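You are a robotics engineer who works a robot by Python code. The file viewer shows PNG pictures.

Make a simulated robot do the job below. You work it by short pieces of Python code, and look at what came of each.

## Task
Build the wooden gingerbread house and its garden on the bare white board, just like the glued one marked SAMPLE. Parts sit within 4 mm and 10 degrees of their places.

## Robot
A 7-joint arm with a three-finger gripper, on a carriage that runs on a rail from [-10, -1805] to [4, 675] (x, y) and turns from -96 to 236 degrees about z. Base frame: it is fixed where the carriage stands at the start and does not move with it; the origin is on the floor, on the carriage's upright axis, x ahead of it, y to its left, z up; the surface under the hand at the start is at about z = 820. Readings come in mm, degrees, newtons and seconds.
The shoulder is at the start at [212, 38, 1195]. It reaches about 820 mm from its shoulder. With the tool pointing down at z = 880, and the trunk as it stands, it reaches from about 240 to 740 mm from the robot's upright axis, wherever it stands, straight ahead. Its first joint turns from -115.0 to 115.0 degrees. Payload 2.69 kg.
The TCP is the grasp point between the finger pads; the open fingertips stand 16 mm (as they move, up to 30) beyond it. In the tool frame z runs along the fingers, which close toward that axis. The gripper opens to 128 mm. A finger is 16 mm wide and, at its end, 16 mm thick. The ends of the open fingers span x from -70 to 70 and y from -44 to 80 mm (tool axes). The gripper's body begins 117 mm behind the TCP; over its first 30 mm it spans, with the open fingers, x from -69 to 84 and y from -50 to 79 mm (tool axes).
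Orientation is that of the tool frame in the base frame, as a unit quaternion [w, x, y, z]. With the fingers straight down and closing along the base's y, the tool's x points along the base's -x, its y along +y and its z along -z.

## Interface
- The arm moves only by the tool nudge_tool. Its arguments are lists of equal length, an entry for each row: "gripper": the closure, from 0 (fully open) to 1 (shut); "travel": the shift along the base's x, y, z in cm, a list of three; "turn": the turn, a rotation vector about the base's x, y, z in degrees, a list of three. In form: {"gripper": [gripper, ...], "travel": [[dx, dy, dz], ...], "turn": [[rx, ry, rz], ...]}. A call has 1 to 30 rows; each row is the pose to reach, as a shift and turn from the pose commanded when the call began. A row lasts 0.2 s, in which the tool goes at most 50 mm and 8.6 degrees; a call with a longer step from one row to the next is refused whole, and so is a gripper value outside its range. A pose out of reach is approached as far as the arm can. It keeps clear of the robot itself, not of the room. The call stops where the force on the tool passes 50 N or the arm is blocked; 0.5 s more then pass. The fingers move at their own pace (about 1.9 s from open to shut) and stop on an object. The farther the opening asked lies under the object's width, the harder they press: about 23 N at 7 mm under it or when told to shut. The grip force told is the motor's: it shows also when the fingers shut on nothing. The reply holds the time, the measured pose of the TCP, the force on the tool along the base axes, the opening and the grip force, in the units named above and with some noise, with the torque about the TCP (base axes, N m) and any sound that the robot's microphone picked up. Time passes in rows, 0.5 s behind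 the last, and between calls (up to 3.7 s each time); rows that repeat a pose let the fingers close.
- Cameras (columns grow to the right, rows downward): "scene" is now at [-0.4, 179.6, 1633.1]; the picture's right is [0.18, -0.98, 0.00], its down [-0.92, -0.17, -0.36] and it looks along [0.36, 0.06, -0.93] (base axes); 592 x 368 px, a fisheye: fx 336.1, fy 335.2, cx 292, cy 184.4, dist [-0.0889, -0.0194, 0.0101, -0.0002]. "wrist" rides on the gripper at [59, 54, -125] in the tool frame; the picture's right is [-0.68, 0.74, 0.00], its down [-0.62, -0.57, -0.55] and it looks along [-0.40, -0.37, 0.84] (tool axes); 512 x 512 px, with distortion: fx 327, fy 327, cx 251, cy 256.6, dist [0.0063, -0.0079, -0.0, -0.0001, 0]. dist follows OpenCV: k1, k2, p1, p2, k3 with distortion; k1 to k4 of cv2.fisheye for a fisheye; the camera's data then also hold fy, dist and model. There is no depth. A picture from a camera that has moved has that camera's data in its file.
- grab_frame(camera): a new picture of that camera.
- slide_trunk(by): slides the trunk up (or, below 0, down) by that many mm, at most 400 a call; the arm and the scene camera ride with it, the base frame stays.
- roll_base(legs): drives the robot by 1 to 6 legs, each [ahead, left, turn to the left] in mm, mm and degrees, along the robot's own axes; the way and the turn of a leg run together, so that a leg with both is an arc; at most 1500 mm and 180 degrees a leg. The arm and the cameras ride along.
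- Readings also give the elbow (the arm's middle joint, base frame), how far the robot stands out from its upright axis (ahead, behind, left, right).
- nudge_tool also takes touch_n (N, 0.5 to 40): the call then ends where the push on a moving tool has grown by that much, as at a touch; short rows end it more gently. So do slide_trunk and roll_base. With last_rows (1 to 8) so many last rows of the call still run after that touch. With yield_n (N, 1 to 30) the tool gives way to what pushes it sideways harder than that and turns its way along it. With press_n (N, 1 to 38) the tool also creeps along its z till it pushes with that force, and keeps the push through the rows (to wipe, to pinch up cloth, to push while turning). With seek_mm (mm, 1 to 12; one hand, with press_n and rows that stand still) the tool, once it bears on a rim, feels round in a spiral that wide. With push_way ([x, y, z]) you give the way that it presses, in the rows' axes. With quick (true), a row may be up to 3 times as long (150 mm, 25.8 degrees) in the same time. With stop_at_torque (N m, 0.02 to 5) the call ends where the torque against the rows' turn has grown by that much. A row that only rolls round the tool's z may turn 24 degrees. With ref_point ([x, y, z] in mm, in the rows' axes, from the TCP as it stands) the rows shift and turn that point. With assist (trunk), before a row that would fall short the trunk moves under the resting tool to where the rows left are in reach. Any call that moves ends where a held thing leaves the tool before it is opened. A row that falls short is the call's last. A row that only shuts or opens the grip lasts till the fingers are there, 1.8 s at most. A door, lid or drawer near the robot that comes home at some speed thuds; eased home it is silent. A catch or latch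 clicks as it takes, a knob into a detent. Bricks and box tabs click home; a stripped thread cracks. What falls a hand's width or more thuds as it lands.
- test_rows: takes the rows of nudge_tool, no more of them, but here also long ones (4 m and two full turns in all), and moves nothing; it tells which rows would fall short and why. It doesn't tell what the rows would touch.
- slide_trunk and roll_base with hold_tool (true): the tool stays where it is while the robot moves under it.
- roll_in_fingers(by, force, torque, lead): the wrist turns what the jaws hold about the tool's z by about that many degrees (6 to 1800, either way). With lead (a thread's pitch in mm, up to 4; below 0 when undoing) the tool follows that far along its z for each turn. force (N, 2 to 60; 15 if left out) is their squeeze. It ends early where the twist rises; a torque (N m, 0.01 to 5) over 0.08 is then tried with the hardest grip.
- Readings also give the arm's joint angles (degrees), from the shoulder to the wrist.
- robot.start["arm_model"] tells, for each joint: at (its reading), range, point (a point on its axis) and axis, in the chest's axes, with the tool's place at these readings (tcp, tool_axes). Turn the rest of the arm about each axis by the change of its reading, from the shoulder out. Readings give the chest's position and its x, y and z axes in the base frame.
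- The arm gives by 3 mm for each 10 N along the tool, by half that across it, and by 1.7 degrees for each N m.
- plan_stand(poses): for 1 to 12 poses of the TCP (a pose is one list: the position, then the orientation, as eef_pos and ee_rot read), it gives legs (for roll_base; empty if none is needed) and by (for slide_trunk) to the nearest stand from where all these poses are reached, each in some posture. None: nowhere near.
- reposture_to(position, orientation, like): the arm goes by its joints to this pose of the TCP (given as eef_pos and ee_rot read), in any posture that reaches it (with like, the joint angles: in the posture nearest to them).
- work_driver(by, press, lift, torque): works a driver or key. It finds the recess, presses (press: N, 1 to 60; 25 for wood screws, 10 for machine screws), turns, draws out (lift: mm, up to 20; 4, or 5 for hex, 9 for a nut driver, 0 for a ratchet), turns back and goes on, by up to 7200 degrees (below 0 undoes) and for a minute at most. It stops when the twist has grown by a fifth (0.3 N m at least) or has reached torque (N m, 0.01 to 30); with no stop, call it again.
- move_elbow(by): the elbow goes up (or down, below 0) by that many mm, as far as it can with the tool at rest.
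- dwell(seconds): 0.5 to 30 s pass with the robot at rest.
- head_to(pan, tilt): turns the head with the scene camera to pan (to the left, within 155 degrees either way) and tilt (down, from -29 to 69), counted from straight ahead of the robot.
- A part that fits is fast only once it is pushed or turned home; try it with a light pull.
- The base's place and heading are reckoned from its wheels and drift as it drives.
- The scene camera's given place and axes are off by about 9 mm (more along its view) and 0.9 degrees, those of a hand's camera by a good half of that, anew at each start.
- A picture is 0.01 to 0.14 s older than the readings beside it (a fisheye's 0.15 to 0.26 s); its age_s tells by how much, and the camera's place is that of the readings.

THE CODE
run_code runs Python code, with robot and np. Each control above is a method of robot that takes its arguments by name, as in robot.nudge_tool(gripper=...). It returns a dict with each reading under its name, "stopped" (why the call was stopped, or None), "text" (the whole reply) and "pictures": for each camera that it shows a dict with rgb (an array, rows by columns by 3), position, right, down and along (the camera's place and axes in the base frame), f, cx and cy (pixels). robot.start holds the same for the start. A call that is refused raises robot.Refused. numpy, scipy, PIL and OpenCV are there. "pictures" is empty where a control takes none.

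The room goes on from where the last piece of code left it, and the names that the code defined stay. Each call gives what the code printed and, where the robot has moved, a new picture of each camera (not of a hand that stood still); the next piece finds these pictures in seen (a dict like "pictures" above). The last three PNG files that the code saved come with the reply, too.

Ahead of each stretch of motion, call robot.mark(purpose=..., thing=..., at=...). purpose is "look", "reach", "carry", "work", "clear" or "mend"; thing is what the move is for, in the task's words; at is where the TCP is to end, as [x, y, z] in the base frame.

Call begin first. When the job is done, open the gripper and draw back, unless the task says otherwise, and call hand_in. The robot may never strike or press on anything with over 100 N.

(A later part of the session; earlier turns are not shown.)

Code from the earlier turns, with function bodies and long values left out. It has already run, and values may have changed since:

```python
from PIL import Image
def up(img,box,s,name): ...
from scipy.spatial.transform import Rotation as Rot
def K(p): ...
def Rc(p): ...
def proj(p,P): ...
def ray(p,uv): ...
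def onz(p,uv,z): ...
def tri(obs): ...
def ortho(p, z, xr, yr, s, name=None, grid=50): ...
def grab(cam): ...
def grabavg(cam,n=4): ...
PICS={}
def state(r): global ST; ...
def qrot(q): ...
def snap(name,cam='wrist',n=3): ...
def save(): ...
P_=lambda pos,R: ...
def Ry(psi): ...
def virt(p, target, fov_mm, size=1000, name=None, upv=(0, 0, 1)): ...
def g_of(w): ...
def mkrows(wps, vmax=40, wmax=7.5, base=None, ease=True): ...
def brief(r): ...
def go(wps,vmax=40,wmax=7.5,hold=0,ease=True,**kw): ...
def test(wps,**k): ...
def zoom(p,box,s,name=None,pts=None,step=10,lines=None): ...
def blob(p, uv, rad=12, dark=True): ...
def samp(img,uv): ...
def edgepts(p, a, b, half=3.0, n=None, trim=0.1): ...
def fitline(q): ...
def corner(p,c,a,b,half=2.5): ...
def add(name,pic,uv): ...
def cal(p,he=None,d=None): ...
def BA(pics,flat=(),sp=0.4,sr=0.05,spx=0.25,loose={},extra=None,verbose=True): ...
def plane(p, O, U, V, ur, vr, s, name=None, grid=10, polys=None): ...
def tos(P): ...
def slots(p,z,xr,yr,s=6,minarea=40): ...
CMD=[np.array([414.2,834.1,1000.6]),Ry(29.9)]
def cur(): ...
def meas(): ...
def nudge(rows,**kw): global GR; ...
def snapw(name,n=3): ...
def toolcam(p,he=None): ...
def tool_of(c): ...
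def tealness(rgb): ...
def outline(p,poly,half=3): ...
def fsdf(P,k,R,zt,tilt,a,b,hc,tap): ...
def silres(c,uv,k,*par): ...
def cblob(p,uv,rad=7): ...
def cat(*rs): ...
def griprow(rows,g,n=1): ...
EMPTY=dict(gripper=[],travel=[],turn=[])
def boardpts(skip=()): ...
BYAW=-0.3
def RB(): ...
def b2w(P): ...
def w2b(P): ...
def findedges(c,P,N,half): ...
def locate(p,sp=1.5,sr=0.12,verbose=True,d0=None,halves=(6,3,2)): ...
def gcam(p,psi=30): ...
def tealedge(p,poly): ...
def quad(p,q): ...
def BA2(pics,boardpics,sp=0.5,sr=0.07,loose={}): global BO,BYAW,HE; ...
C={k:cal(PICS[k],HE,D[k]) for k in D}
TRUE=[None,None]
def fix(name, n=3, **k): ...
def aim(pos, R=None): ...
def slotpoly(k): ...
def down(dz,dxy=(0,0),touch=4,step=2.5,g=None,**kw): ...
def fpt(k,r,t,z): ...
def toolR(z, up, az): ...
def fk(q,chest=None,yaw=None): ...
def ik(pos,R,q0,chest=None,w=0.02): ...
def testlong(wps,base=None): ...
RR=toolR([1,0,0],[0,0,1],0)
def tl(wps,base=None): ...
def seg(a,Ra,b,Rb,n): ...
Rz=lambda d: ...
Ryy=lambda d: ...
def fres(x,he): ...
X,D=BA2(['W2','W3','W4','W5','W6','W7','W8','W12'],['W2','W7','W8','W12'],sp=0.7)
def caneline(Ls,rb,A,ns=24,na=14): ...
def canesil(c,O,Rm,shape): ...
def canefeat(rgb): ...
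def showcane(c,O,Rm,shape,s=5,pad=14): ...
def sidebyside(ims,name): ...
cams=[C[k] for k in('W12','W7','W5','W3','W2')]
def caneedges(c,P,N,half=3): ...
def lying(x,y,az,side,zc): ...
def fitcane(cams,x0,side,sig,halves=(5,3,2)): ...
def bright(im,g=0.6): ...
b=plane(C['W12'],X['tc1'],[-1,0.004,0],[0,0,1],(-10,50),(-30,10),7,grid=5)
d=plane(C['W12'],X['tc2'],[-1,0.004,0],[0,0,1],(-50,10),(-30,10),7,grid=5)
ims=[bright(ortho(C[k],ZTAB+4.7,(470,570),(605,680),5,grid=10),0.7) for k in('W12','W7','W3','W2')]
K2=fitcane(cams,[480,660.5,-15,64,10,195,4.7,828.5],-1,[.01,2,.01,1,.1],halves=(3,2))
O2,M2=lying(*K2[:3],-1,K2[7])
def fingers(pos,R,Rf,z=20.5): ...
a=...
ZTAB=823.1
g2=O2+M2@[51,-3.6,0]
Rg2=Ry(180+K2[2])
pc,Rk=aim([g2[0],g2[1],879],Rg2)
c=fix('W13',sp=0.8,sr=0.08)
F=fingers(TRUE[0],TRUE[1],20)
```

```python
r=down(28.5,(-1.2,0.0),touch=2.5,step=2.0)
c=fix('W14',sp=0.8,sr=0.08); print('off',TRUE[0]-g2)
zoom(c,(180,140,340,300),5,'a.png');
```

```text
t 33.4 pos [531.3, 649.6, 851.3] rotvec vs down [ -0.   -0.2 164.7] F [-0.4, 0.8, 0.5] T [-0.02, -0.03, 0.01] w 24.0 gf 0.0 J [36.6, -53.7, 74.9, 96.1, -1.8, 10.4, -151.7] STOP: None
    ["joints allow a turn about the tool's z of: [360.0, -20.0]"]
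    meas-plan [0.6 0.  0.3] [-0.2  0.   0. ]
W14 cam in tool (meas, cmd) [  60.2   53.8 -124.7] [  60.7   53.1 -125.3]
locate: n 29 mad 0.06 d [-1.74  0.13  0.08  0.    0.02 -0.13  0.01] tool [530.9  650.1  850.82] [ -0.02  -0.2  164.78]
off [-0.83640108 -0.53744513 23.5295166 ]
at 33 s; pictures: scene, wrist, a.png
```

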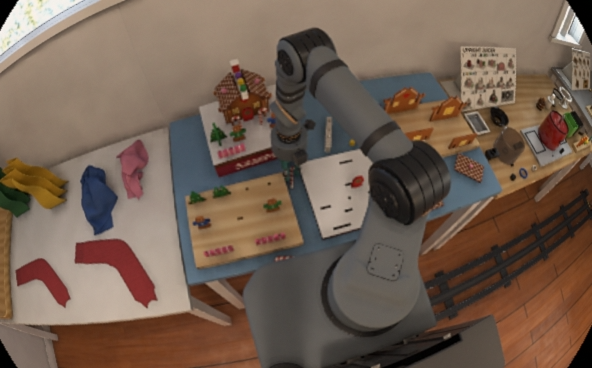

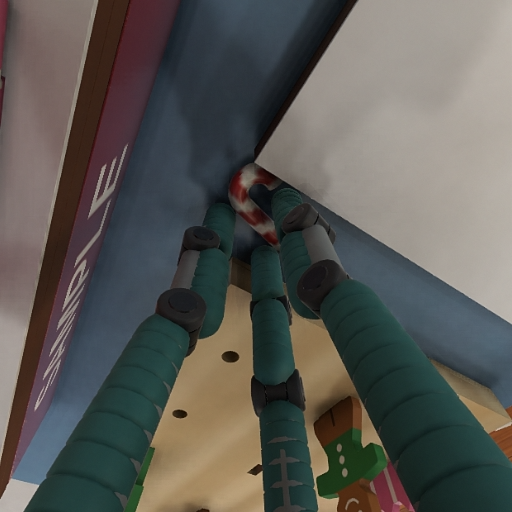

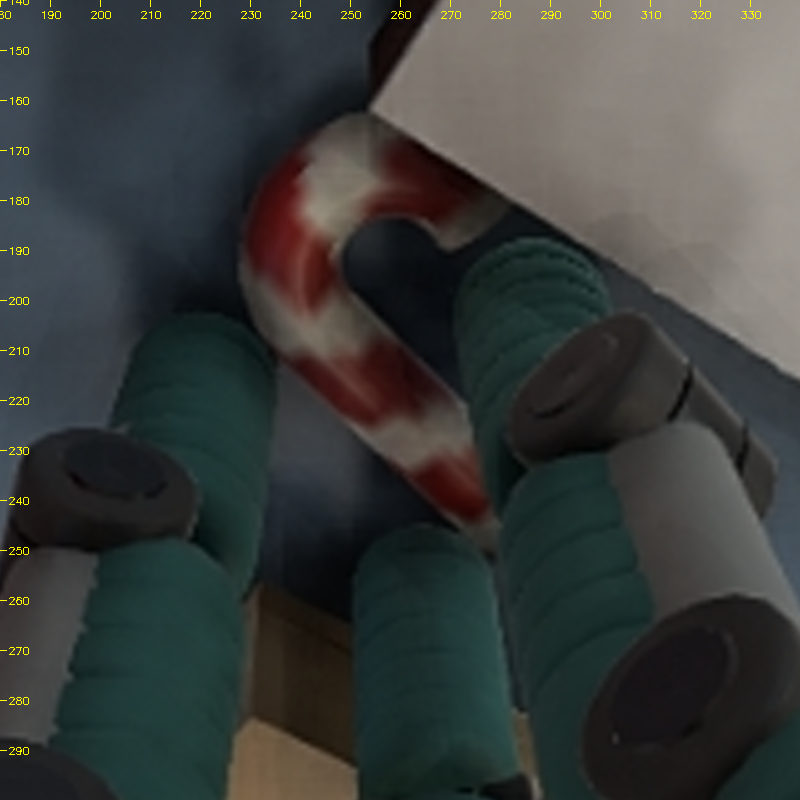

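```python
r=down(4,(0.2,0.2),touch=2.0,step=1.0)
c=fix('W15',sp=0.8,sr=0.08); print('off',TRUE[0]-g2)
```

```text
t 34.7 pos [530.9, 651.3, 848.7] rotvec vs down [ -0.   -0.2 164.7] F [0.5, -0.7, 0.5] T [-0.02, 0.0, 0.0] w 24.0 gf 0.1 J [36.4, -53.7, 75.2, 95.8, -1.8, 10.4, -151.5] STOP: stopped in row 4: the force on the tool changed by as much as was asked; the commanded pose now lies on the row's line, as far along as the tool got
    ["joints allow a turn about the tool's z of: [360.0, -20.0]", "stopped in row 4: the force on the tool changed by as much as was asked; the commanded pose now lies on the row's line, as far along as the tool got"]
    meas-plan [-0.   1.5  1.7] [-0.2  0.   0. ]
W15 cam in tool (meas, cmd) [  59.7   54.7 -126.1] [  59.6   54.2 -126.4]
locate: n 29 mad 0.09 d [-0.05 -0.08 -0.01  0.    0.01 -0.06  0.02] tool [531.2  651.02 849.65] [  0.1   -0.27 164.81]
off [-0.53633055  0.37633201 22.35643878]
at 35 s; pictures: scene, wrist
```

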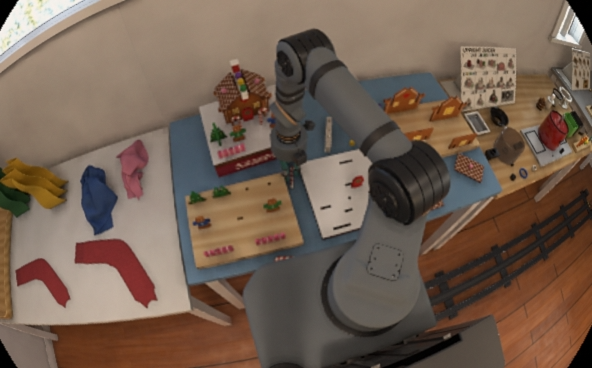

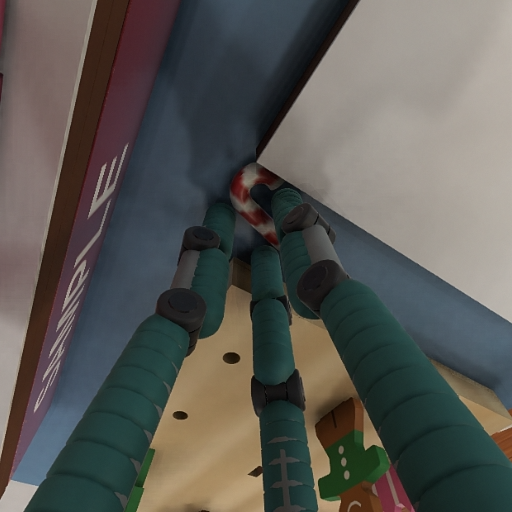

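```python
nudge(griprow(EMPTY,1.0,2))
c=fix('W16',sp=0.8,sr=0.08)
if ST['width']>9:
    robot.mark(purpose='carry',thing='candy cane',at=[369,439,884])
    go([(CMD[0]+[0,0,12],None,None),(CMD[0]+[-3,-2,55],None,None)],vmax=15,hold=1)
    c2=fix('W17',sp=0.8,sr=0.08)
    sidebyside([bright(zoom(c,(200,150,320,300),5),.75),bright(zoom(c2,(200,150,320,300),5),.75)],'a.png')
```

```text
t 35.6 pos [530.9, 651.3, 848.6] rotvec vs down [ -0.   -0.2 164.7] F [-0.4, -0.9, 0.2] T [0.01, 0.01, 0.0] w 18.5 gf 22.9 J [36.4, -53.7, 75.2, 95.8, -1.8, 10.3, -151.5] STOP: None
    ['mean force: [0.05, 0.1, -0.39]', "joints allow a turn about the tool's z of: [360.0, -20.0]"]
    meas-plan [ 0.   0.  -0.1] [-0.2  0.   0. ]
W16 cam in tool (meas, cmd) [  59.7   54.7 -126.2] [  59.6   54.2 -126.4]
locate: n 29 mad 0.08 d [-0.03 -0.09 -0.02  0.    0.02 -0.06  0.01] tool [531.21 651.   849.64] [  0.1   -0.28 164.82]
t 37.0 pos [528.4, 647.9, 905.2] rotvec vs down [ -0.   -0.2 164.7] F [-0.6, -0.4, -0.9] T [0.0, -0.02, -0.01] w 18.5 gf 23.3 J [38.0, -55.4, 64.7, 103.4, -2.9, 13.7, -152.0] STOP: None
    ["joints allow a turn about the tool's z of: [360.0, -20.0]"]
    meas-plan [ 0.5 -1.4  1.5] [-0.2  0.   0. ]
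W17 cam in tool (meas, cmd) [  58.7   52.8 -123.9] [  59.5   53.6 -125.7]
locate: n 62 mad 0.05 d [-0.38 -0.55  0.39 -0.01  0.04 -0.04  0.03] tool [527.77 648.96 904.32] [  0.19  -0.15 164.83]
at 37 s; pictures: scene, wrist, a.png
```

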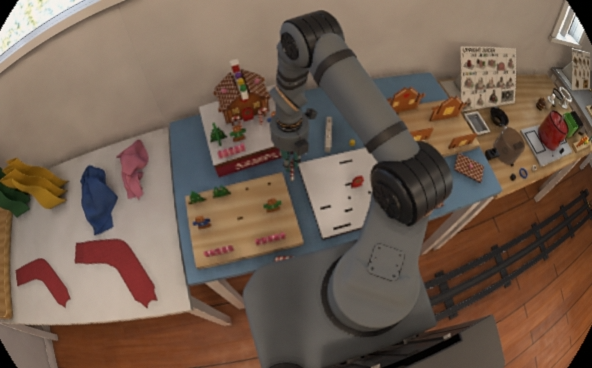

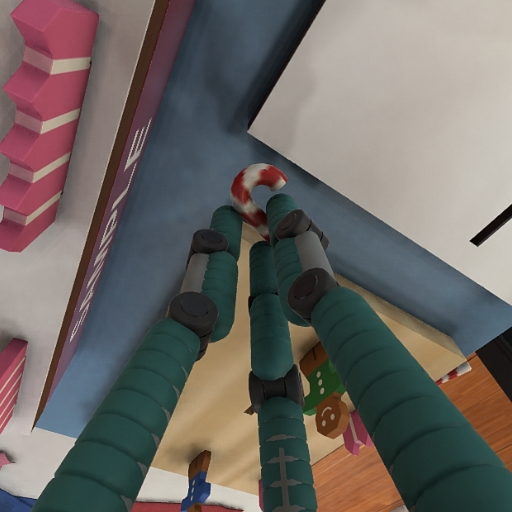

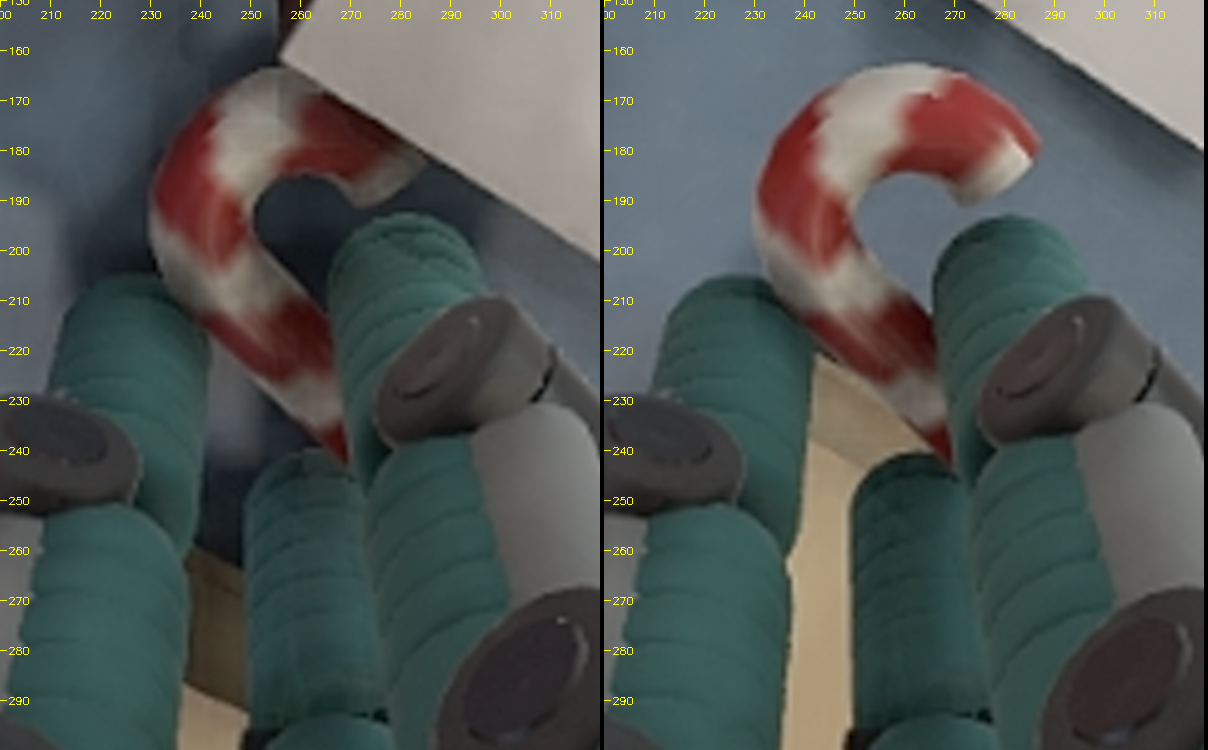

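```python
Kc=fitcane([C['W16']],K2,-1,[.01,.01,.01,.3,.001],halves=(3,2))
tp,tR=tool_of(C['W16'])
# same fit on the lifted picture, with the camera put back to the grasp pose
cc=dict(C['W16']); cc['rgb']=PICS['W17']['rgb']
Kd=fitcane([cc],K2,-1,[.01,.01,.01,.3,.001],halves=(3,2))
for Kx in (K2,Kc,Kd):
    O,M=lying(*Kx[:3],-1,Kx[7]); print('foot in tool',tR.inv().apply(O-tp).round(2),'up',tR.inv().apply(M[:,0]).round(4),'at 57',tR.inv().apply(O+57*M[:,0]-tp).round(2))
Image.fromarray(showcane(cc,*lying(*Kd[:3],-1,Kd[7]),Kd[3:7],s=6)).save('a.png')
hR=b2w([-30,-34,0]);hL=b2w([-30,34,0]);print(hR,hL)
p0,R0=cur()
endp=[(hR+[-22.3,4.2,40],RR)]
for mp,el,yaw in [((440,450,945),45,0),((430,440,945),50,0),((420,440,945),55,0),((420,420,945),45,0)]:
    Rm=Rz(yaw)*Ryy(el)*RR
    path=seg(p0,R0,mp,Rm,8)+seg(mp,Rm,hR+[-24,4,75],RR,8)+endp
    print(mp,el,yaw,tl(path)[:230])
```

```text
cane [481.45 660.99 -15.92  64.    10.01 195.     5.07 827.29] [25] mad 0.136
cane [482.81 663.76 -18.72  64.    10.01 195.     4.97 827.29] [30] mad 0.17600000000000002
foot in tool [-50.38   3.64  22.42] up [ 1.      0.0046 -0.0016] at 57 [ 6.62  3.9  22.33]
foot in tool [-50.6    3.45  22.42] up [ 0.9999  0.0129 -0.0016] at 57 [ 6.39  4.19 22.33]
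foot in tool [-50.01   0.43  22.43] up [ 0.9981  0.0618 -0.0018] at 57 [ 6.88  3.95 22.33]
[392.2525653  434.87678664 841.9045976 ] [392.66149994 502.87555701 841.9045976 ]
(440, 450, 945) 45 0 would fall short: row 16 (row 16: joint 1, 6 at its end (1 is at the shoulder); short by 5.0 mm and 3.0 degrees; another posture of the arm reaches the last pose; with assist the robot looks for a place from which the rows are in 
(430, 440, 945) 50 0 would fall short: row 16 (row 16: joint 1, 6 at its end (1 is at the shoulder); short by 4.0 mm and 3.0 degrees; another posture of the arm reaches the last pose; with assist the robot looks for a place from which the rows are in 
(420, 440, 945) 55 0 would fall short: row 16 (row 16: joint 1, 6 at its end (1 is at the shoulder); short by 4.0 mm and 4.0 degrees; another posture of the arm reaches the last pose; with assist the robot looks for a place from which the rows are in 
(420, 420, 945) 45 0 would fall short: row 16 (row 16: joint 1, 6 at its end (1 is at the shoulder); short by 4.0 mm and 3.0 degrees; another posture of the arm reaches the last pose; with assist the robot looks for a place from which the rows are in
at 37 s; pictures: scene, wrist, a.png
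```

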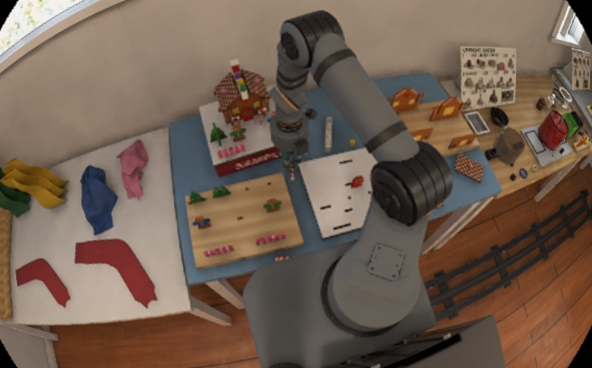

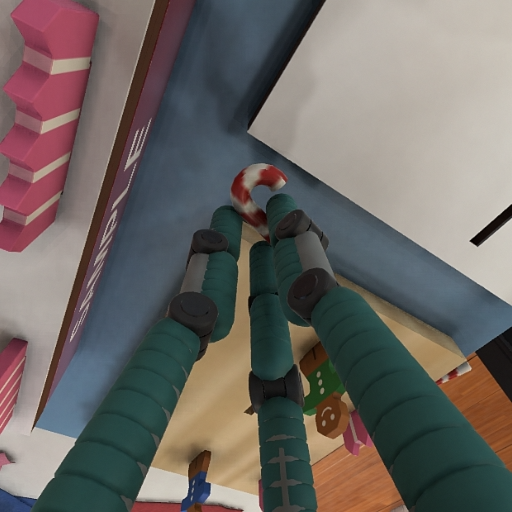

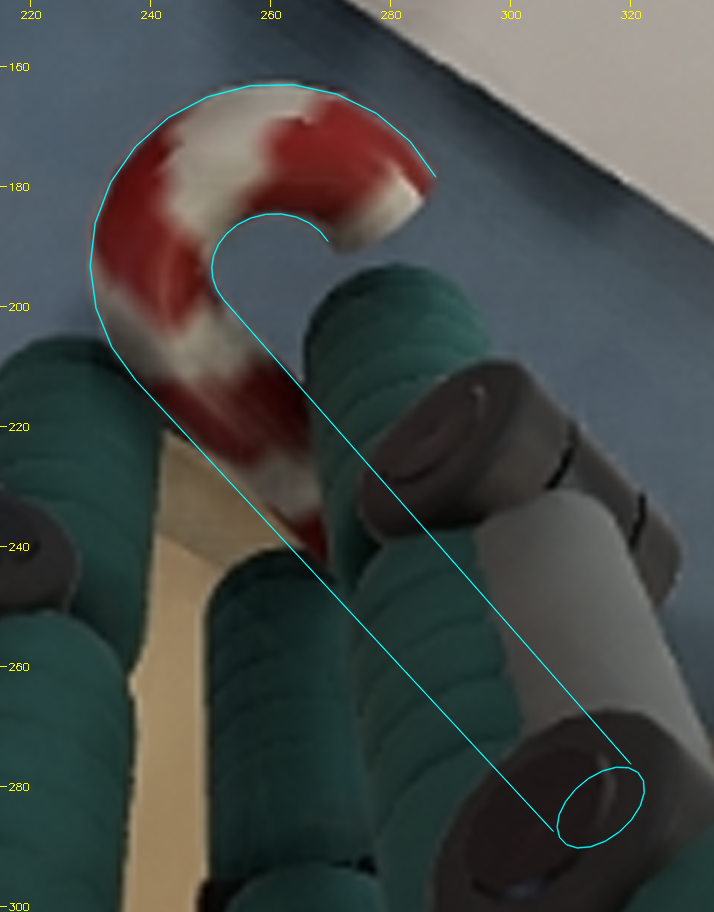

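```python
q0=np.array(ST['joint angles']); 
hov=hR+[-22.4,3.9,90]
def simpath(q0,q1,n=12,pr=True):
    out=[]
    for t in np.linspace(0,1,n+1):
        q=q0+(q1-q0)*t; p,R,pts=fk(q); out.append((p,R))
        if pr: print(round(t,2),'tcp',p.round(0),'z',R.apply([0,0,1]).round(2),'x',R.apply([1,0,0]).round(2),'wr',pts[5].round(0),'el',pts[3].round(0))
    return out
for seed in ([45,85,131,74,26,88,-45],[71,39,136,80,46,93,-63],[85,-10,137,80,60,120,-80],[85,-14,137,80,-31,-126,-160]):
    q1,e=ik(hov,RR,np.array(seed,float)); print(q1.round(0),e); simpath(q0,q1,8)
```

```text
[ 41.  91. 119.  95.  30.  81. -49.] 0.006838755937002775
0.0 tcp [529. 649. 906.] z [ 0.  0. -1.] x [ 0.97 -0.26 -0.  ] wr [ 529.  649. 1186.] el [ 450.  625. 1406.]
0.12 tcp [469. 546. 873.] z [-0.22  0.05 -0.97] x [ 0.56 -0.81 -0.16] wr [ 530.  533. 1145.] el [ 470.  535. 1373.]
0.25 tcp [390. 497. 854.] z [-0.36  0.24 -0.9 ] x [-0.13 -0.97 -0.21] wr [ 491.  429. 1107.] el [ 456.  442. 1339.]
0.38 tcp [324. 495. 850.] z [-0.34  0.52 -0.78] x [-0.74 -0.67 -0.11] wr [ 420.  351. 1070.] el [ 409.  360. 1305.]
0.5 tcp [291. 519. 857.] z [-0.14  0.76 -0.64] x [-0.99 -0.1   0.11] wr [ 331.  307. 1036.] el [ 336.  300. 1271.]
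0.62 tcp [296. 542. 873.] z [ 0.2   0.86 -0.47] x [-0.82  0.41  0.4 ] wr [ 241.  301. 1004.] el [ 248.  270. 1238.]
0.75 tcp [326. 541. 893.] z [ 0.58  0.76 -0.3 ] x [-0.41  0.59  0.7 ] wr [163. 329. 976.] el [ 158.  273. 1205.]
0.88 tcp [358. 504. 914.] z [ 0.88  0.45 -0.14] x [-0.06  0.39  0.92] wr [111. 379. 952.] el [  80.  308. 1174.]
1.0 tcp [370. 439. 932.] z [1. 0. 0.] x [-0. -0.  1.] wr [ 90. 439. 932.] el [  23.  365. 1146.]
[ 71.  41. 127. 101.  49.  87. -71.] 0.0060351641444364125
0.0 tcp [529. 649. 906.] z [ 0.  0. -1.] x [ 0.97 -0.26 -0.  ] wr [ 529.  649. 1186.] el [ 450.  625. 1406.]
0.12 tcp [444. 555. 869.] z [-0.26  0.05 -0.96] x [ 0.58 -0.79 -0.2 ] wr [ 517.  540. 1139.] el [ 464.  540. 1368.]
0.25 tcp [351. 521. 854.] z [-0.43  0.27 -0.86] x [-0.07 -0.96 -0.27] wr [ 472.  445. 1095.] el [ 450.  451. 1329.]
0.38 tcp [284. 534. 857.] z [-0.42  0.57 -0.71] x [-0.68 -0.71 -0.17] wr [ 402.  374. 1054.] el [ 408.  370. 1290.]
0.5 tcp [261. 565. 873.] z [-0.2   0.83 -0.52] x [-0.98 -0.2   0.06] wr [ 317.  333. 1019.] el [ 343.  305. 1251.]
0.62 tcp [279. 585. 895.] z [ 0.17  0.93 -0.33] x [-0.88  0.29  0.38] wr [233. 326. 988.] el [ 263.  264. 1214.]
0.75 tcp [321. 572. 916.] z [ 0.57  0.8  -0.17] x [-0.51  0.51  0.69] wr [161. 347. 963.] el [ 177.  251. 1178.]
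0.88 tcp [359. 519. 929.] z [ 0.88  0.47 -0.05] x [-0.14  0.37  0.92] wr [111. 389. 944.] el [  98.  265. 1145.]
1.0 tcp [370. 439. 932.] z [1. 0. 0.] x [-0. -0.  1.] wr [ 90. 439. 932.] el [  33.  301. 1115.]
[ 83.  -4. 128. 101.  55. 121. -91.] 0.00558754565834438
0.0 tcp [529. 649. 906.] z [ 0.  0. -1.] x [ 0.97 -0.26 -0.  ] wr [ 529.  649. 1186.] el [ 450.  625. 1406.]
0.12 tcp [421. 576. 873.] z [-0.33  0.05 -0.94] x [ 0.62 -0.75 -0.25] wr [ 512.  562. 1138.] el [ 460.  557. 1368.]
0.25 tcp [320. 564. 873.] z [-0.55  0.29 -0.79] x [ 0.01 -0.94 -0.35] wr [ 473.  484. 1093.] el [ 452.  487. 1328.]
0.38 tcp [259. 594. 895.] z [-0.56  0.61 -0.56] x [-0.6  -0.76 -0.25] wr [ 415.  422. 1052.] el [ 425.  419. 1288.]
0.5 tcp [253. 631. 928.] z [-0.33  0.89 -0.31] x [-0.94 -0.34  0.02] wr [ 344.  381. 1016.] el [ 380.  359. 1248.]
0.62 tcp [291. 641. 957.] z [ 0.08  0.99 -0.1 ] x [-0.93  0.11  0.36] wr [269. 364. 985.] el [ 322.  314. 1210.]
0.75 tcp [344. 607. 972.] z [0.53 0.85 0.04] x [-0.62  0.36  0.69] wr [197. 370. 961.] el [ 255.  286. 1173.]
0.88 tcp [379. 532. 963.] z [0.87 0.48 0.07] x [-0.24  0.3   0.92] wr [135. 396. 943.] el [ 185.  277. 1140.]
1.0 tcp [370. 439. 932.] z [1. 0. 0.] x [-0. -0.  1.] wr [ 90. 439. 932.] el [ 118.  287. 1110.]
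[  88.  -24.  128.  101.  -19. -140. -172.] 0.009519534715847605
0.0 tcp [529. 649. 906.] z [ 0.  0. -1.] x [ 0.97 -0.26 -0.  ] wr [ 529.  649. 1186.] el [ 450.  625. 1406.]
0.12 tcp [554. 579. 862.] z [ 0.16  0.03 -0.99] x [ 0.97 -0.2   0.15] wr [ 510.  572. 1138.] el [ 458.  565. 1368.]
0.25 tcp [558. 520. 827.] z [ 0.31  0.06 -0.95] x [ 0.95 -0.14  0.29] wr [ 473.  502. 1093.] el [ 451.  503. 1328.]
0.38 tcp [546. 475. 805.] z [ 0.45  0.11 -0.88] x [ 0.89 -0.09  0.45] wr [ 419.  445. 1053.] el [ 429.  443. 1288.]
0.5 tcp [523. 446. 797.] z [ 0.6   0.15 -0.79] x [ 0.8  -0.07  0.6 ] wr [ 354.  405. 1017.] el [ 391.  389. 1249.]
0.62 tcp [491. 431. 805.] z [ 0.74  0.17 -0.65] x [ 0.66 -0.06  0.75] wr [283. 384. 986.] el [ 342.  345. 1211.]
0.75 tcp [455. 427. 831.] z [ 0.87  0.15 -0.46] x [ 0.48 -0.06  0.88] wr [211. 384. 962.] el [ 283.  314. 1175.]
0.88 tcp [415. 431. 875.] z [ 0.96  0.1  -0.25] x [ 0.25 -0.05  0.97] wr [145. 403. 943.] el [ 219.  300. 1142.]
1.0 tcp [370. 439. 932.] z [1. 0. 0.] x [-0. -0.  1.] wr [ 90. 439. 932.] el [ 156.  301. 1111.]
at 37 s; pictures: none, as the robot has not moved
```

```python
base=hR+[-22.4,3.9,0]
probe=[(base+[0,0,40],RR),(base+[0,0,58],RR),(base+[5,0,50],RR),(base+[-25,0,42],RR),(base+[-40,0,70],RR)]
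for mp,el,yaw,zh in [((430,440,945),50,0,60),((420,380,940),45,0,60),((410,430,940),45,15,60),((405,440,935),30,20,60),((400,440,935),15,30,60),((420,400,935),25,10,60),((400,400,930),35,-10,60)]:
    Rm=Rz(yaw)*Ryy(el)*RR
    path=seg(p0,R0,mp,Rm,8)+seg(mp,Rm,base+[0,0,zh],RR,8)+probe
    print(mp,el,yaw,tl(path)[:150])
```

```text
(430, 440, 945) 50 0 would fall short: row 20 (row 20: the arm would meet the robot's body; short by 4.0 mm and 0.0 degrees; another posture of the arm reaches the last po
(420, 380, 940) 45 0 every row is in reach
(410, 430, 940) 45 15 would fall short: row 8, 9, 10 (row 8: joint 1, 7 at its end (1 is at the shoulder); short by 12.0 mm and 3.0 degrees; another posture of the arm reac
(405, 440, 935) 30 20 would fall short: row 8, 9 (row 8: joint 1, 7 at its end (1 is at the shoulder); short by 16.0 mm and 4.0 degrees; another posture of the arm reaches 
(400, 440, 935) 15 30 every row is in reach
(420, 400, 935) 25 10 every row is in reach
(400, 400, 930) 35 -10 would fall short: row 20 (row 20: the arm would meet the robot's body; short by 4.0 mm and 0.0 degrees; another posture of the arm reaches the last po
at 37 s; pictures: scene, wrist
```

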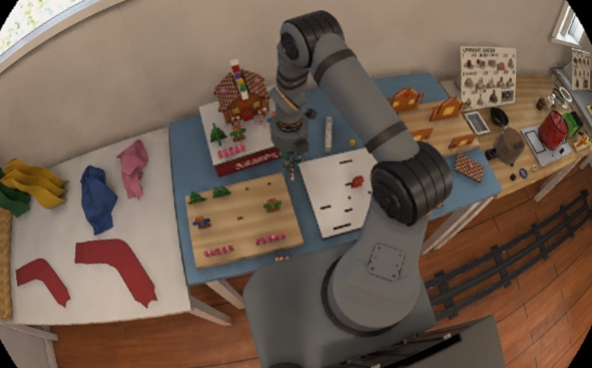

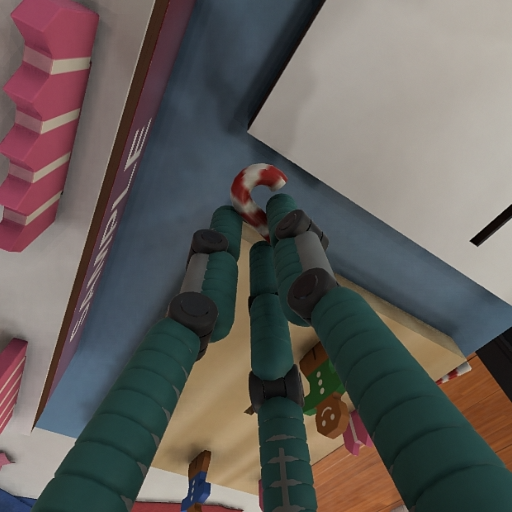

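```python
WORLD={}
def box(name,lo,hi,frame='w'):
    lo=np.array(lo,float);hi=np.array(hi,float)
    WORLD[name]=((lo+hi)/2 if frame=='w' else b2w((lo+hi)/2),(hi-lo)/2,0 if frame=='w' else BYAW)
box('table',(241,-100,700),(930,1035,822.5)); box('board',(-130,-150,-19),(130,150,0),'b'); box('trayL',(295,674.7,820),(532,991,848))
box('trayR',(452,-98,820),(700,290,848)); box('sample',(584,575,820),(870,896,901)); box('sfence',(600,590,900),(632,860,935)); box('sman',(640,600,900),(870,896,985)); box('shouse',(700,640,900),(870,830,1085))
box('door',(-2,-17,0),(6,17,56),'b')
box('t_green',(410,706,848),(419,759,918));box('t_blue',(411,918,848),(420,970,918));box('t_treeA',(500,844,848),(509,902,901));box('t_treeB',(501,923,848),(510,983,913))
box('t_fence1',(319,715,848),(329,802,882));box('t_fence2',(320,866,848),(329,953,882))
box('gableF',(665,85,848),(680,290,975)); box('wall1',(528,120,848),(542,265,920))
def wdist(P,rad,skip=()):
    best=(1e9,None,None)
    for n,(c,h,yaw) in WORLD.items():
        if n in skip: continue
        q=np.abs(Rz(-yaw).apply(P-c))-h; d=np.linalg.norm(np.maximum(q,0),axis=1)+np.minimum(q.max(1),0)-rad
        i=d.argmin()
        if d[i]<best[0]: best=(round(float(d[i]),1),n,int(i))
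    return best
def handpts(width):
    R=width/2+8; zt=27.5 if width<70 else 27.5-(width-70)*.24; P=[];r=[];L=[]
    for k in(1,2,3):
        for z in np.linspace(zt-8,-55,14): P.append(fpt(k,R,0,z));r.append(8);L.append('finger%d'%k)
        for z in(zt-43,zt-83):
            for t in(-4,4): P.append(fpt(k,R+7,t,z));r.append(9);L.append('joint%d'%k)
        for z in np.linspace(zt-43,zt-83,5): P.append(fpt(k,R+8,0,z));r.append(6);L.append('mid%d'%k)
        for t in np.linspace(0,1,7): P.append(fpt(k,(R+6)*(1-t)+38*t,0,(zt-83)*(1-t)-120*t));r.append(11);L.append('prox%d'%k)
    for z in np.arange(-122,-300,-15):
        for a in np.arange(0,360,20): P.append([45*np.cos(np.radians(a)),45*np.sin(np.radians(a)),z]);r.append(5 if z>-150 else 8);L.append('body')
    P.append([62,57,-135]);r.append(25);L.append('camera')
    return np.array(P),np.array(r,float),L
HELD=None
def rowposes(rows,base=None):
    p0,R0=base or cur(); return [(p0+10*np.array(t),Rot.from_rotvec(u,degrees=True)*R0) for t,u in zip(rows['travel'],rows['turn'])]
def clear(rows,held=None,skip=(),base=None,pr=True,sub=3):
    poses=[base or cur()]+rowposes(rows,base); out=[]
    for i in range(1,len(poses)):
        w=max(128*(1-rows['gripper'][i-1]),ST['width'] if held is not None else 0); P,r,L=handpts(w)
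        if held is not None: P=np.r_[P,held[0]]; r=np.r_[r,held[1]]; L=L+['held']*len(held[0])
        b=(1e9,)
        for p,R in seg(*poses[i-1],*poses[i],sub):
            d=wdist(p+R.apply(P),r,skip)
            if d[0]<b[0]: b=(d[0],d[1],L[d[2]])
        out.append(b)
    if pr: print('clearance',[o if o[0]<15 else int(o[0]) for o in out])
    return out
Pc,_=caneline(64,10,195); held=(np.array([-50.5,3.9,22.4])+Pc,np.full(len(Pc),5.))
Rm=Rz(10)*Ryy(25)*RR; s1=seg(p0,R0,(420,400,965),Rm,2)[0]
wp=[((478,540,975),s1[1],None),((420,400,960),Rm,None),(base+[0,0,66],RR,None)]
rows=mkrows(wp,vmax=30,wmax=6.5); print(len(rows['gripper'])); clear(rows,held)
print(tl(rowposes(rows)+probe))
```

```text
16
clearance [30, 37, 44, 56, 68, 57, 32, 16, (11.2, 'door', 'held'), (10.5, 'door', 'held'), 28, 39, 25, 17, 16, (12.0, 'board', 'held')]
every row is in reach
at 37 s; pictures: scene, wrist
```

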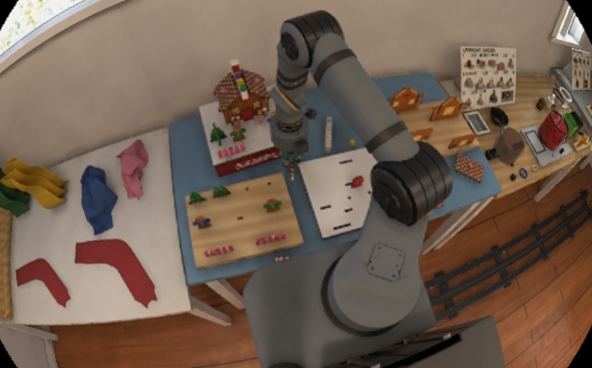

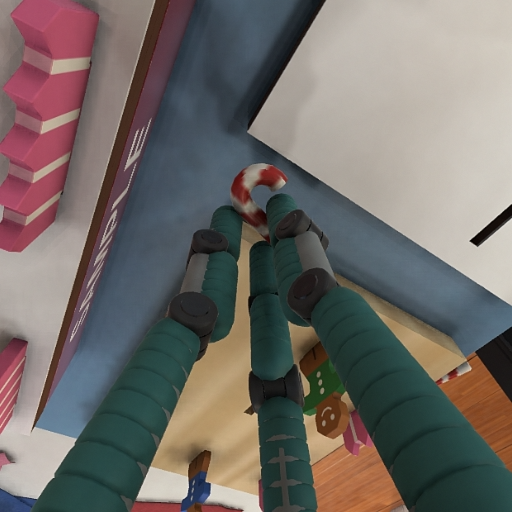

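```python
wp=[((478,540,980),s1[1],None),((420,402,972),Rm,None),(base+[0,0,68],RR,None)]
rows=griprow(mkrows(wp,vmax=25,wmax=5),1.0,1); clear(rows,held)
t=tl(rowposes(rows)+probe); print(t)
if 'every row' in t:
    robot.mark(purpose='carry',thing='candy cane',at=list(base+[0,0,41]))
    nudge(rows)
    c=fix('W18',sp=1.5,sr=0.12)
    P,e,nn=c['edges']
    zoom(c,(100,100,512,512),2.5,'a.png',pts=e,step=20)
```

```text
clearance [30, 36, 41, 48, 58, 69, 70, 57, 40, 27, 22, 19, 19, 27, 41, 41, 32, 23, 18, 18, (14.0, 'board', 'held'), (14.0, 'board', 'held')]
every row is in reach
t 42.8 pos [369.1, 438.2, 909.7] rotvec vs down [-127.    -0.   127.4] F [-0.1, -0.2, -0.1] T [0.0, -0.03, 0.02] w 18.5 gf 23.2 J [93.4, -42.1, 129.8, 94.7, 5.6, -155.0, -151.4] STOP: None
    ["joints allow a turn about the tool's z of: [360.0, -30.0]"]
    meas-plan [-0.8 -0.6 -0.2] [ 0.1  0.2 -0.1]
W18 cam in tool (meas, cmd) [  60.2   54.7 -123.7] [  60.3   55.2 -124.4]
locate: n 123 mad 0.08 d [ 1.44  0.72  2.74 -0.08  0.21 -0.09 -0.01] tool [371.8  438.58 912.83] [-126.67    0.12  127.79]
at 43 s; pictures: scene, wrist, a.png
```

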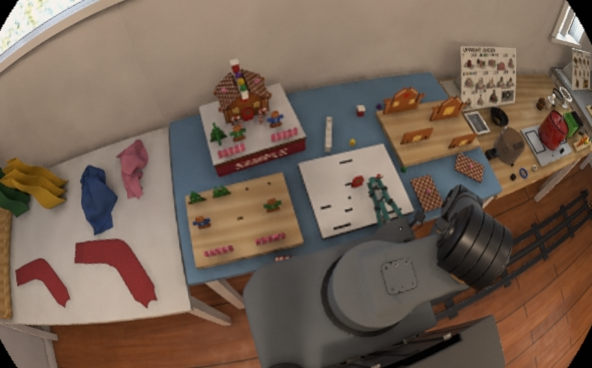

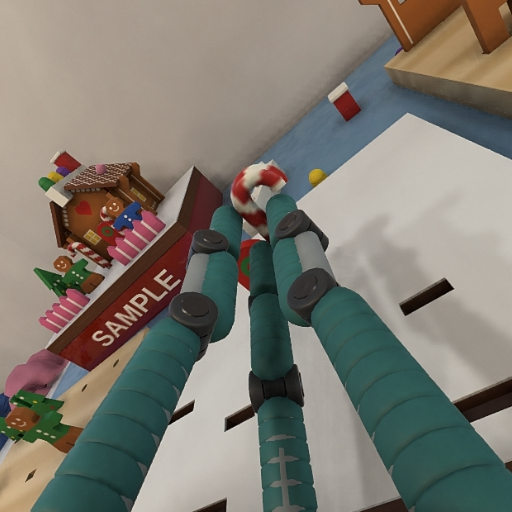

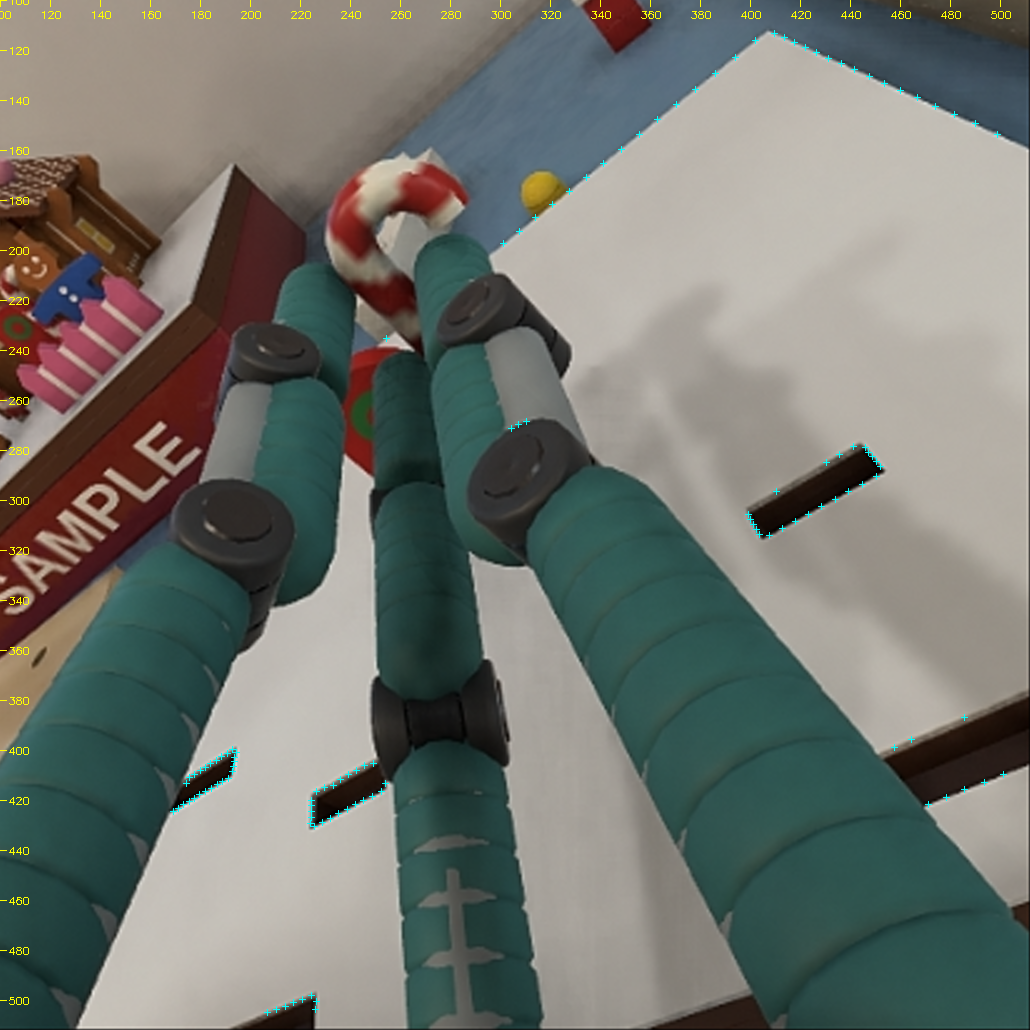

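```python
FOOT=np.array([-50.5,3.85,22.4]); UPT=np.array([1,0.004,-0.0016])
def footerr(h):
    f=TRUE[0]+TRUE[1].apply(FOOT); u=TRUE[1].apply(UPT); print('foot-hole',(f-h).round(2),'lean deg',np.degrees(u[:2]).round(2)); return f-h,u
c=locate(PICS['W18'],sp=2,sr=0.15,d0=[2,0,2.5]); TRUE[0],TRUE[1]=tool_of(c)
e,u=footerr(hR)
def caneaim(h,dz,dxy=(0,0),fixrot=True):
    u=TRUE[1].apply(UPT); R=(Rot.from_rotvec(np.cross(u,[0,0,1]))*TRUE[1]) if fixrot else TRUE[1]
    return aim(h+[dxy[0],dxy[1],dz]-R.apply(FOOT),R)
pc,Rk=caneaim(hR,4)
rows=griprow(mkrows([(pc,Rk,None)],vmax=5),1.0,2); clear(rows,held)
nudge(rows)
c=fix('W19',sp=2,sr=0.15,d0=[2,0,2.5]); footerr(hR)
S5=snap('S5','scene',4); cs=proj(S5,hR)[0].astype(int)
sidebyside([zoom(S5,(cs[0]-30,cs[1]-30,cs[0]+30,cs[1]+40),10),zoom(c,(230,150,430,350),3.5,lines=[proj(c,hR+5.35*np.c_[np.cos(np.linspace(0,6.3,30)),np.sin(np.linspace(0,6.3,30)),np.zeros(30)])])],'a.png')
```

```text
locate: n 122 mad 0.08 d [ 1.44  0.75  2.75 -0.08  0.21 -0.09 -0.01] tool [371.81 438.59 912.83] [-126.67    0.13  127.79]
foot-hole [ 1.5  -0.19 20.23] lean deg [ 0.41 -0.22]
clearance [(11.8, 'board', 'held'), (7.7, 'board', 'held'), (3.7, 'board', 'held'), (-0.4, 'board', 'held'), (-2.2, 'board', 'held'), (-2.2, 'board', 'held'), (-2.2, 'board', 'held')]
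t 44.2 pos [368.5, 438.3, 893.7] rotvec vs down [ 127.2    0.2 -127.2] F [-0.3, 0.0, 0.1] T [-0.01, 0.0, 0.02] w 18.5 gf 22.7 J [94.3, -43.8, 132.9, 87.9, 4.9, -152.0, -150.4] STOP: None
    ['mean force: [-0.12, -0.16, -0.24]', "joints allow a turn about the tool's z of: [360.0, -40.0]"]
    meas-plan [ 0.5 -0.9  0.2] [0.2 0.4 0.2]
W19 cam in tool (meas, cmd) [  59.3   54.  -125.2] [  60.2   55.5 -124.1]
locate: n 154 mad 0.08 d [ 1.85  0.45  2.02 -0.06  0.18  0.05  0.02] tool [370.64 438.57 895.76] [ 127.18   -0.23 -127.31]
foot-hole [ 0.73 -0.31  3.34] lean deg [-0.03 -0.09]
at 44 s; pictures: scene, wrist, a.png
```

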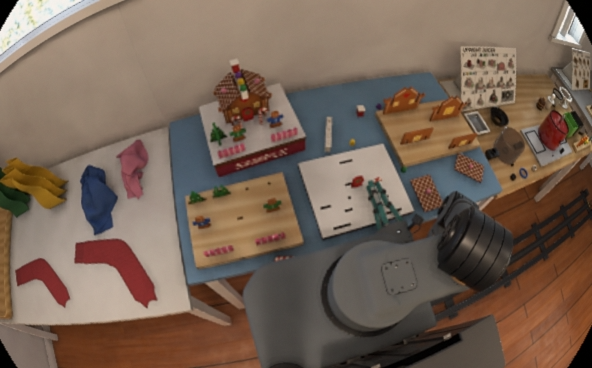

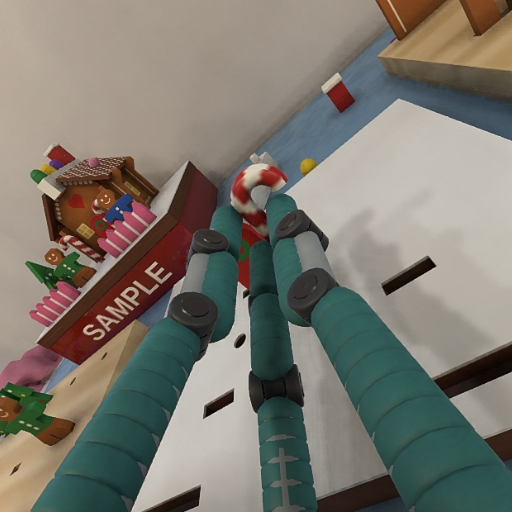

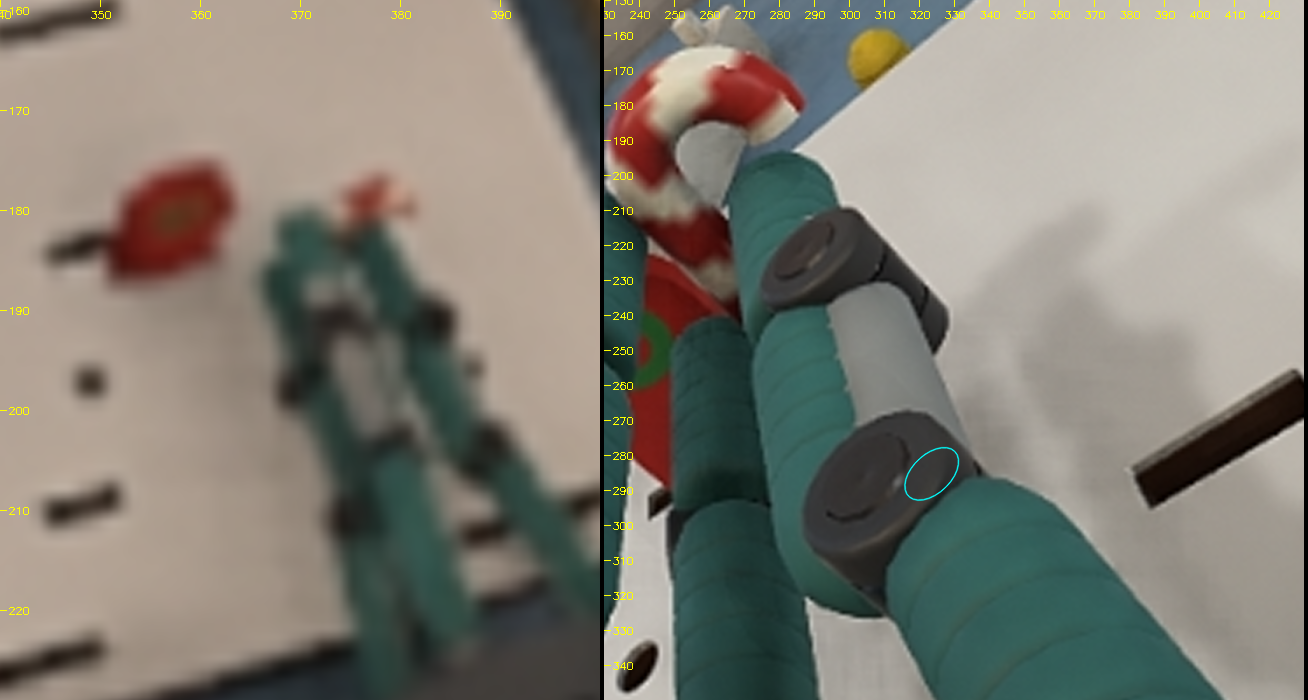

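```python
down(9,(-0.7,0.3),touch=2.0,step=0.8)
c=fix('W20',sp=2,sr=0.15,d0=[2,0,2.5]); footerr(hR)
sidebyside([zoom(PICS[k],(215,150,305,260),6) for k in('W19','W20')],'a.png')
```

```text
t 46.9 pos [367.4, 437.6, 885.9] rotvec vs down [ 127.2    0.  -127.2] F [0.3, 0.0, 0.0] T [0.03, -0.01, 0.0] w 18.5 gf 22.5 J [94.9, -44.8, 134.3, 84.7, 4.5, -150.3, -150.1] STOP: None
    ["joints allow a turn about the tool's z of: [360.0, -40.0]"]
    meas-plan [ 0.1 -1.9  1.4] [0.1 0.4 0.1]
W20 cam in tool (meas, cmd) [  58.2   54.1 -124.5] [  60.4   56.3 -123.9]
locate: n 163 mad 0.07 d [ 1.55  0.86  2.52 -0.09  0.09 -0.1   0.02] tool [369.87 438.5  887.56] [ 127.23   -0.2  -127.26]
foot-hole [ 0.   -0.35 -4.84] lean deg [-0.07 -0.11]
at 47 s; pictures: scene, wrist, a.png
```

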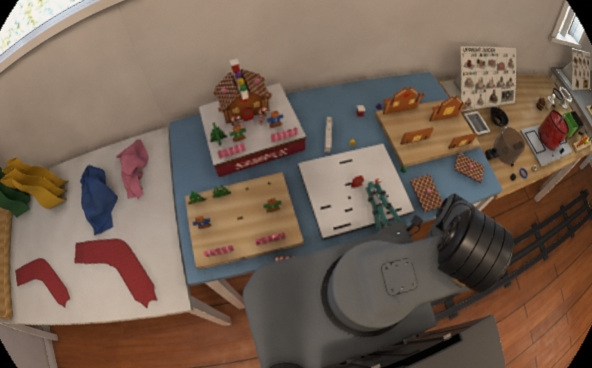

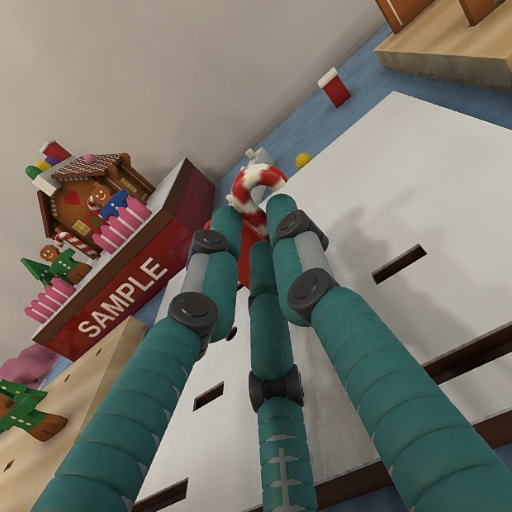

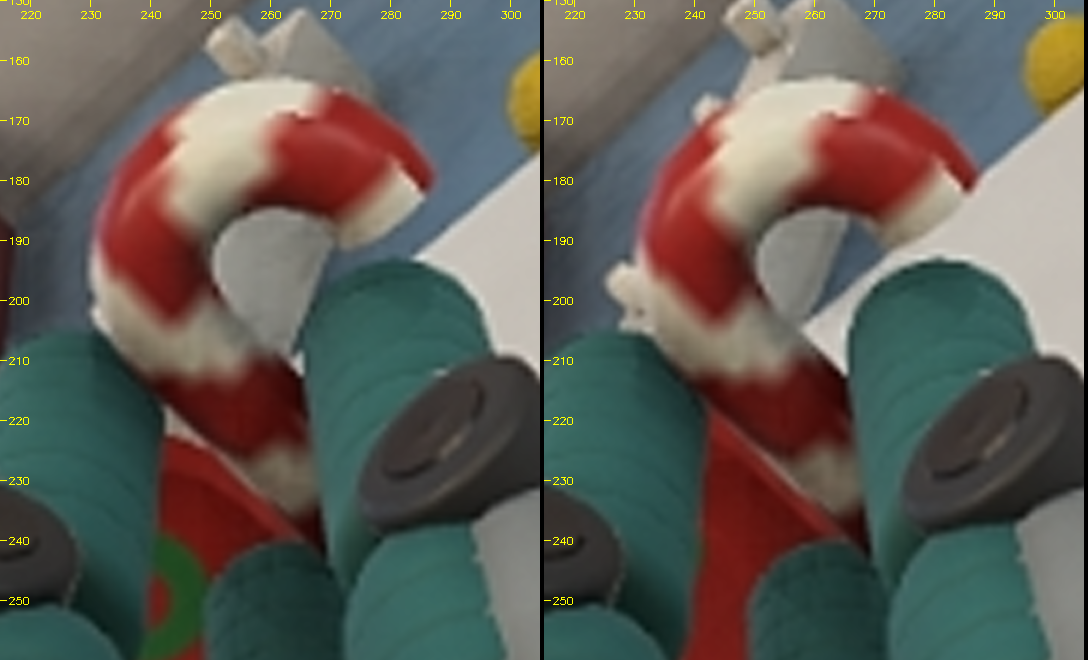

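```python
down(8,(0,0.2),touch=3.0,step=0.9)
c=fix('W21',sp=2,sr=0.15,d0=[2,0,2.5]); footerr(hR)
```

```text
t 48.8 pos [367.9, 437.8, 881.9] rotvec vs down [ 127.5   -0.2 -127.1] F [1.4, -0.3, 1.2] T [0.05, -0.04, -0.03] w 18.5 gf 23.1 J [94.9, -45.0, 135.1, 83.1, 4.4, -149.6, -149.8] STOP: stopped in row 7: the force on the tool changed by as much as was asked; the commanded pose now lies on the row's line, as far along as the tool got
    ["joints allow a turn about the tool's z of: [360.0, -40.0]", "stopped in row 7: the force on the tool changed by as much as was asked; the commanded pose now lies on the row's line, as far along as the tool got"]
    meas-plan [ 0.6 -1.9  5.4] [ 0.1  0.2 -0.1]
W21 cam in tool (meas, cmd) [  59.4   53.6 -125.2] [  59.8   53.5 -125. ]
locate: n 155 mad 0.08 d [ 1.82  0.09  1.69 -0.11  0.17 -0.08  0.04] tool [369.74 438.77 883.67] [ 127.3    -0.25 -127.15]
foot-hole [-0.06 -0.13 -8.69] lean deg [-0.16 -0.06]
at 49 s; pictures: scene, wrist
```

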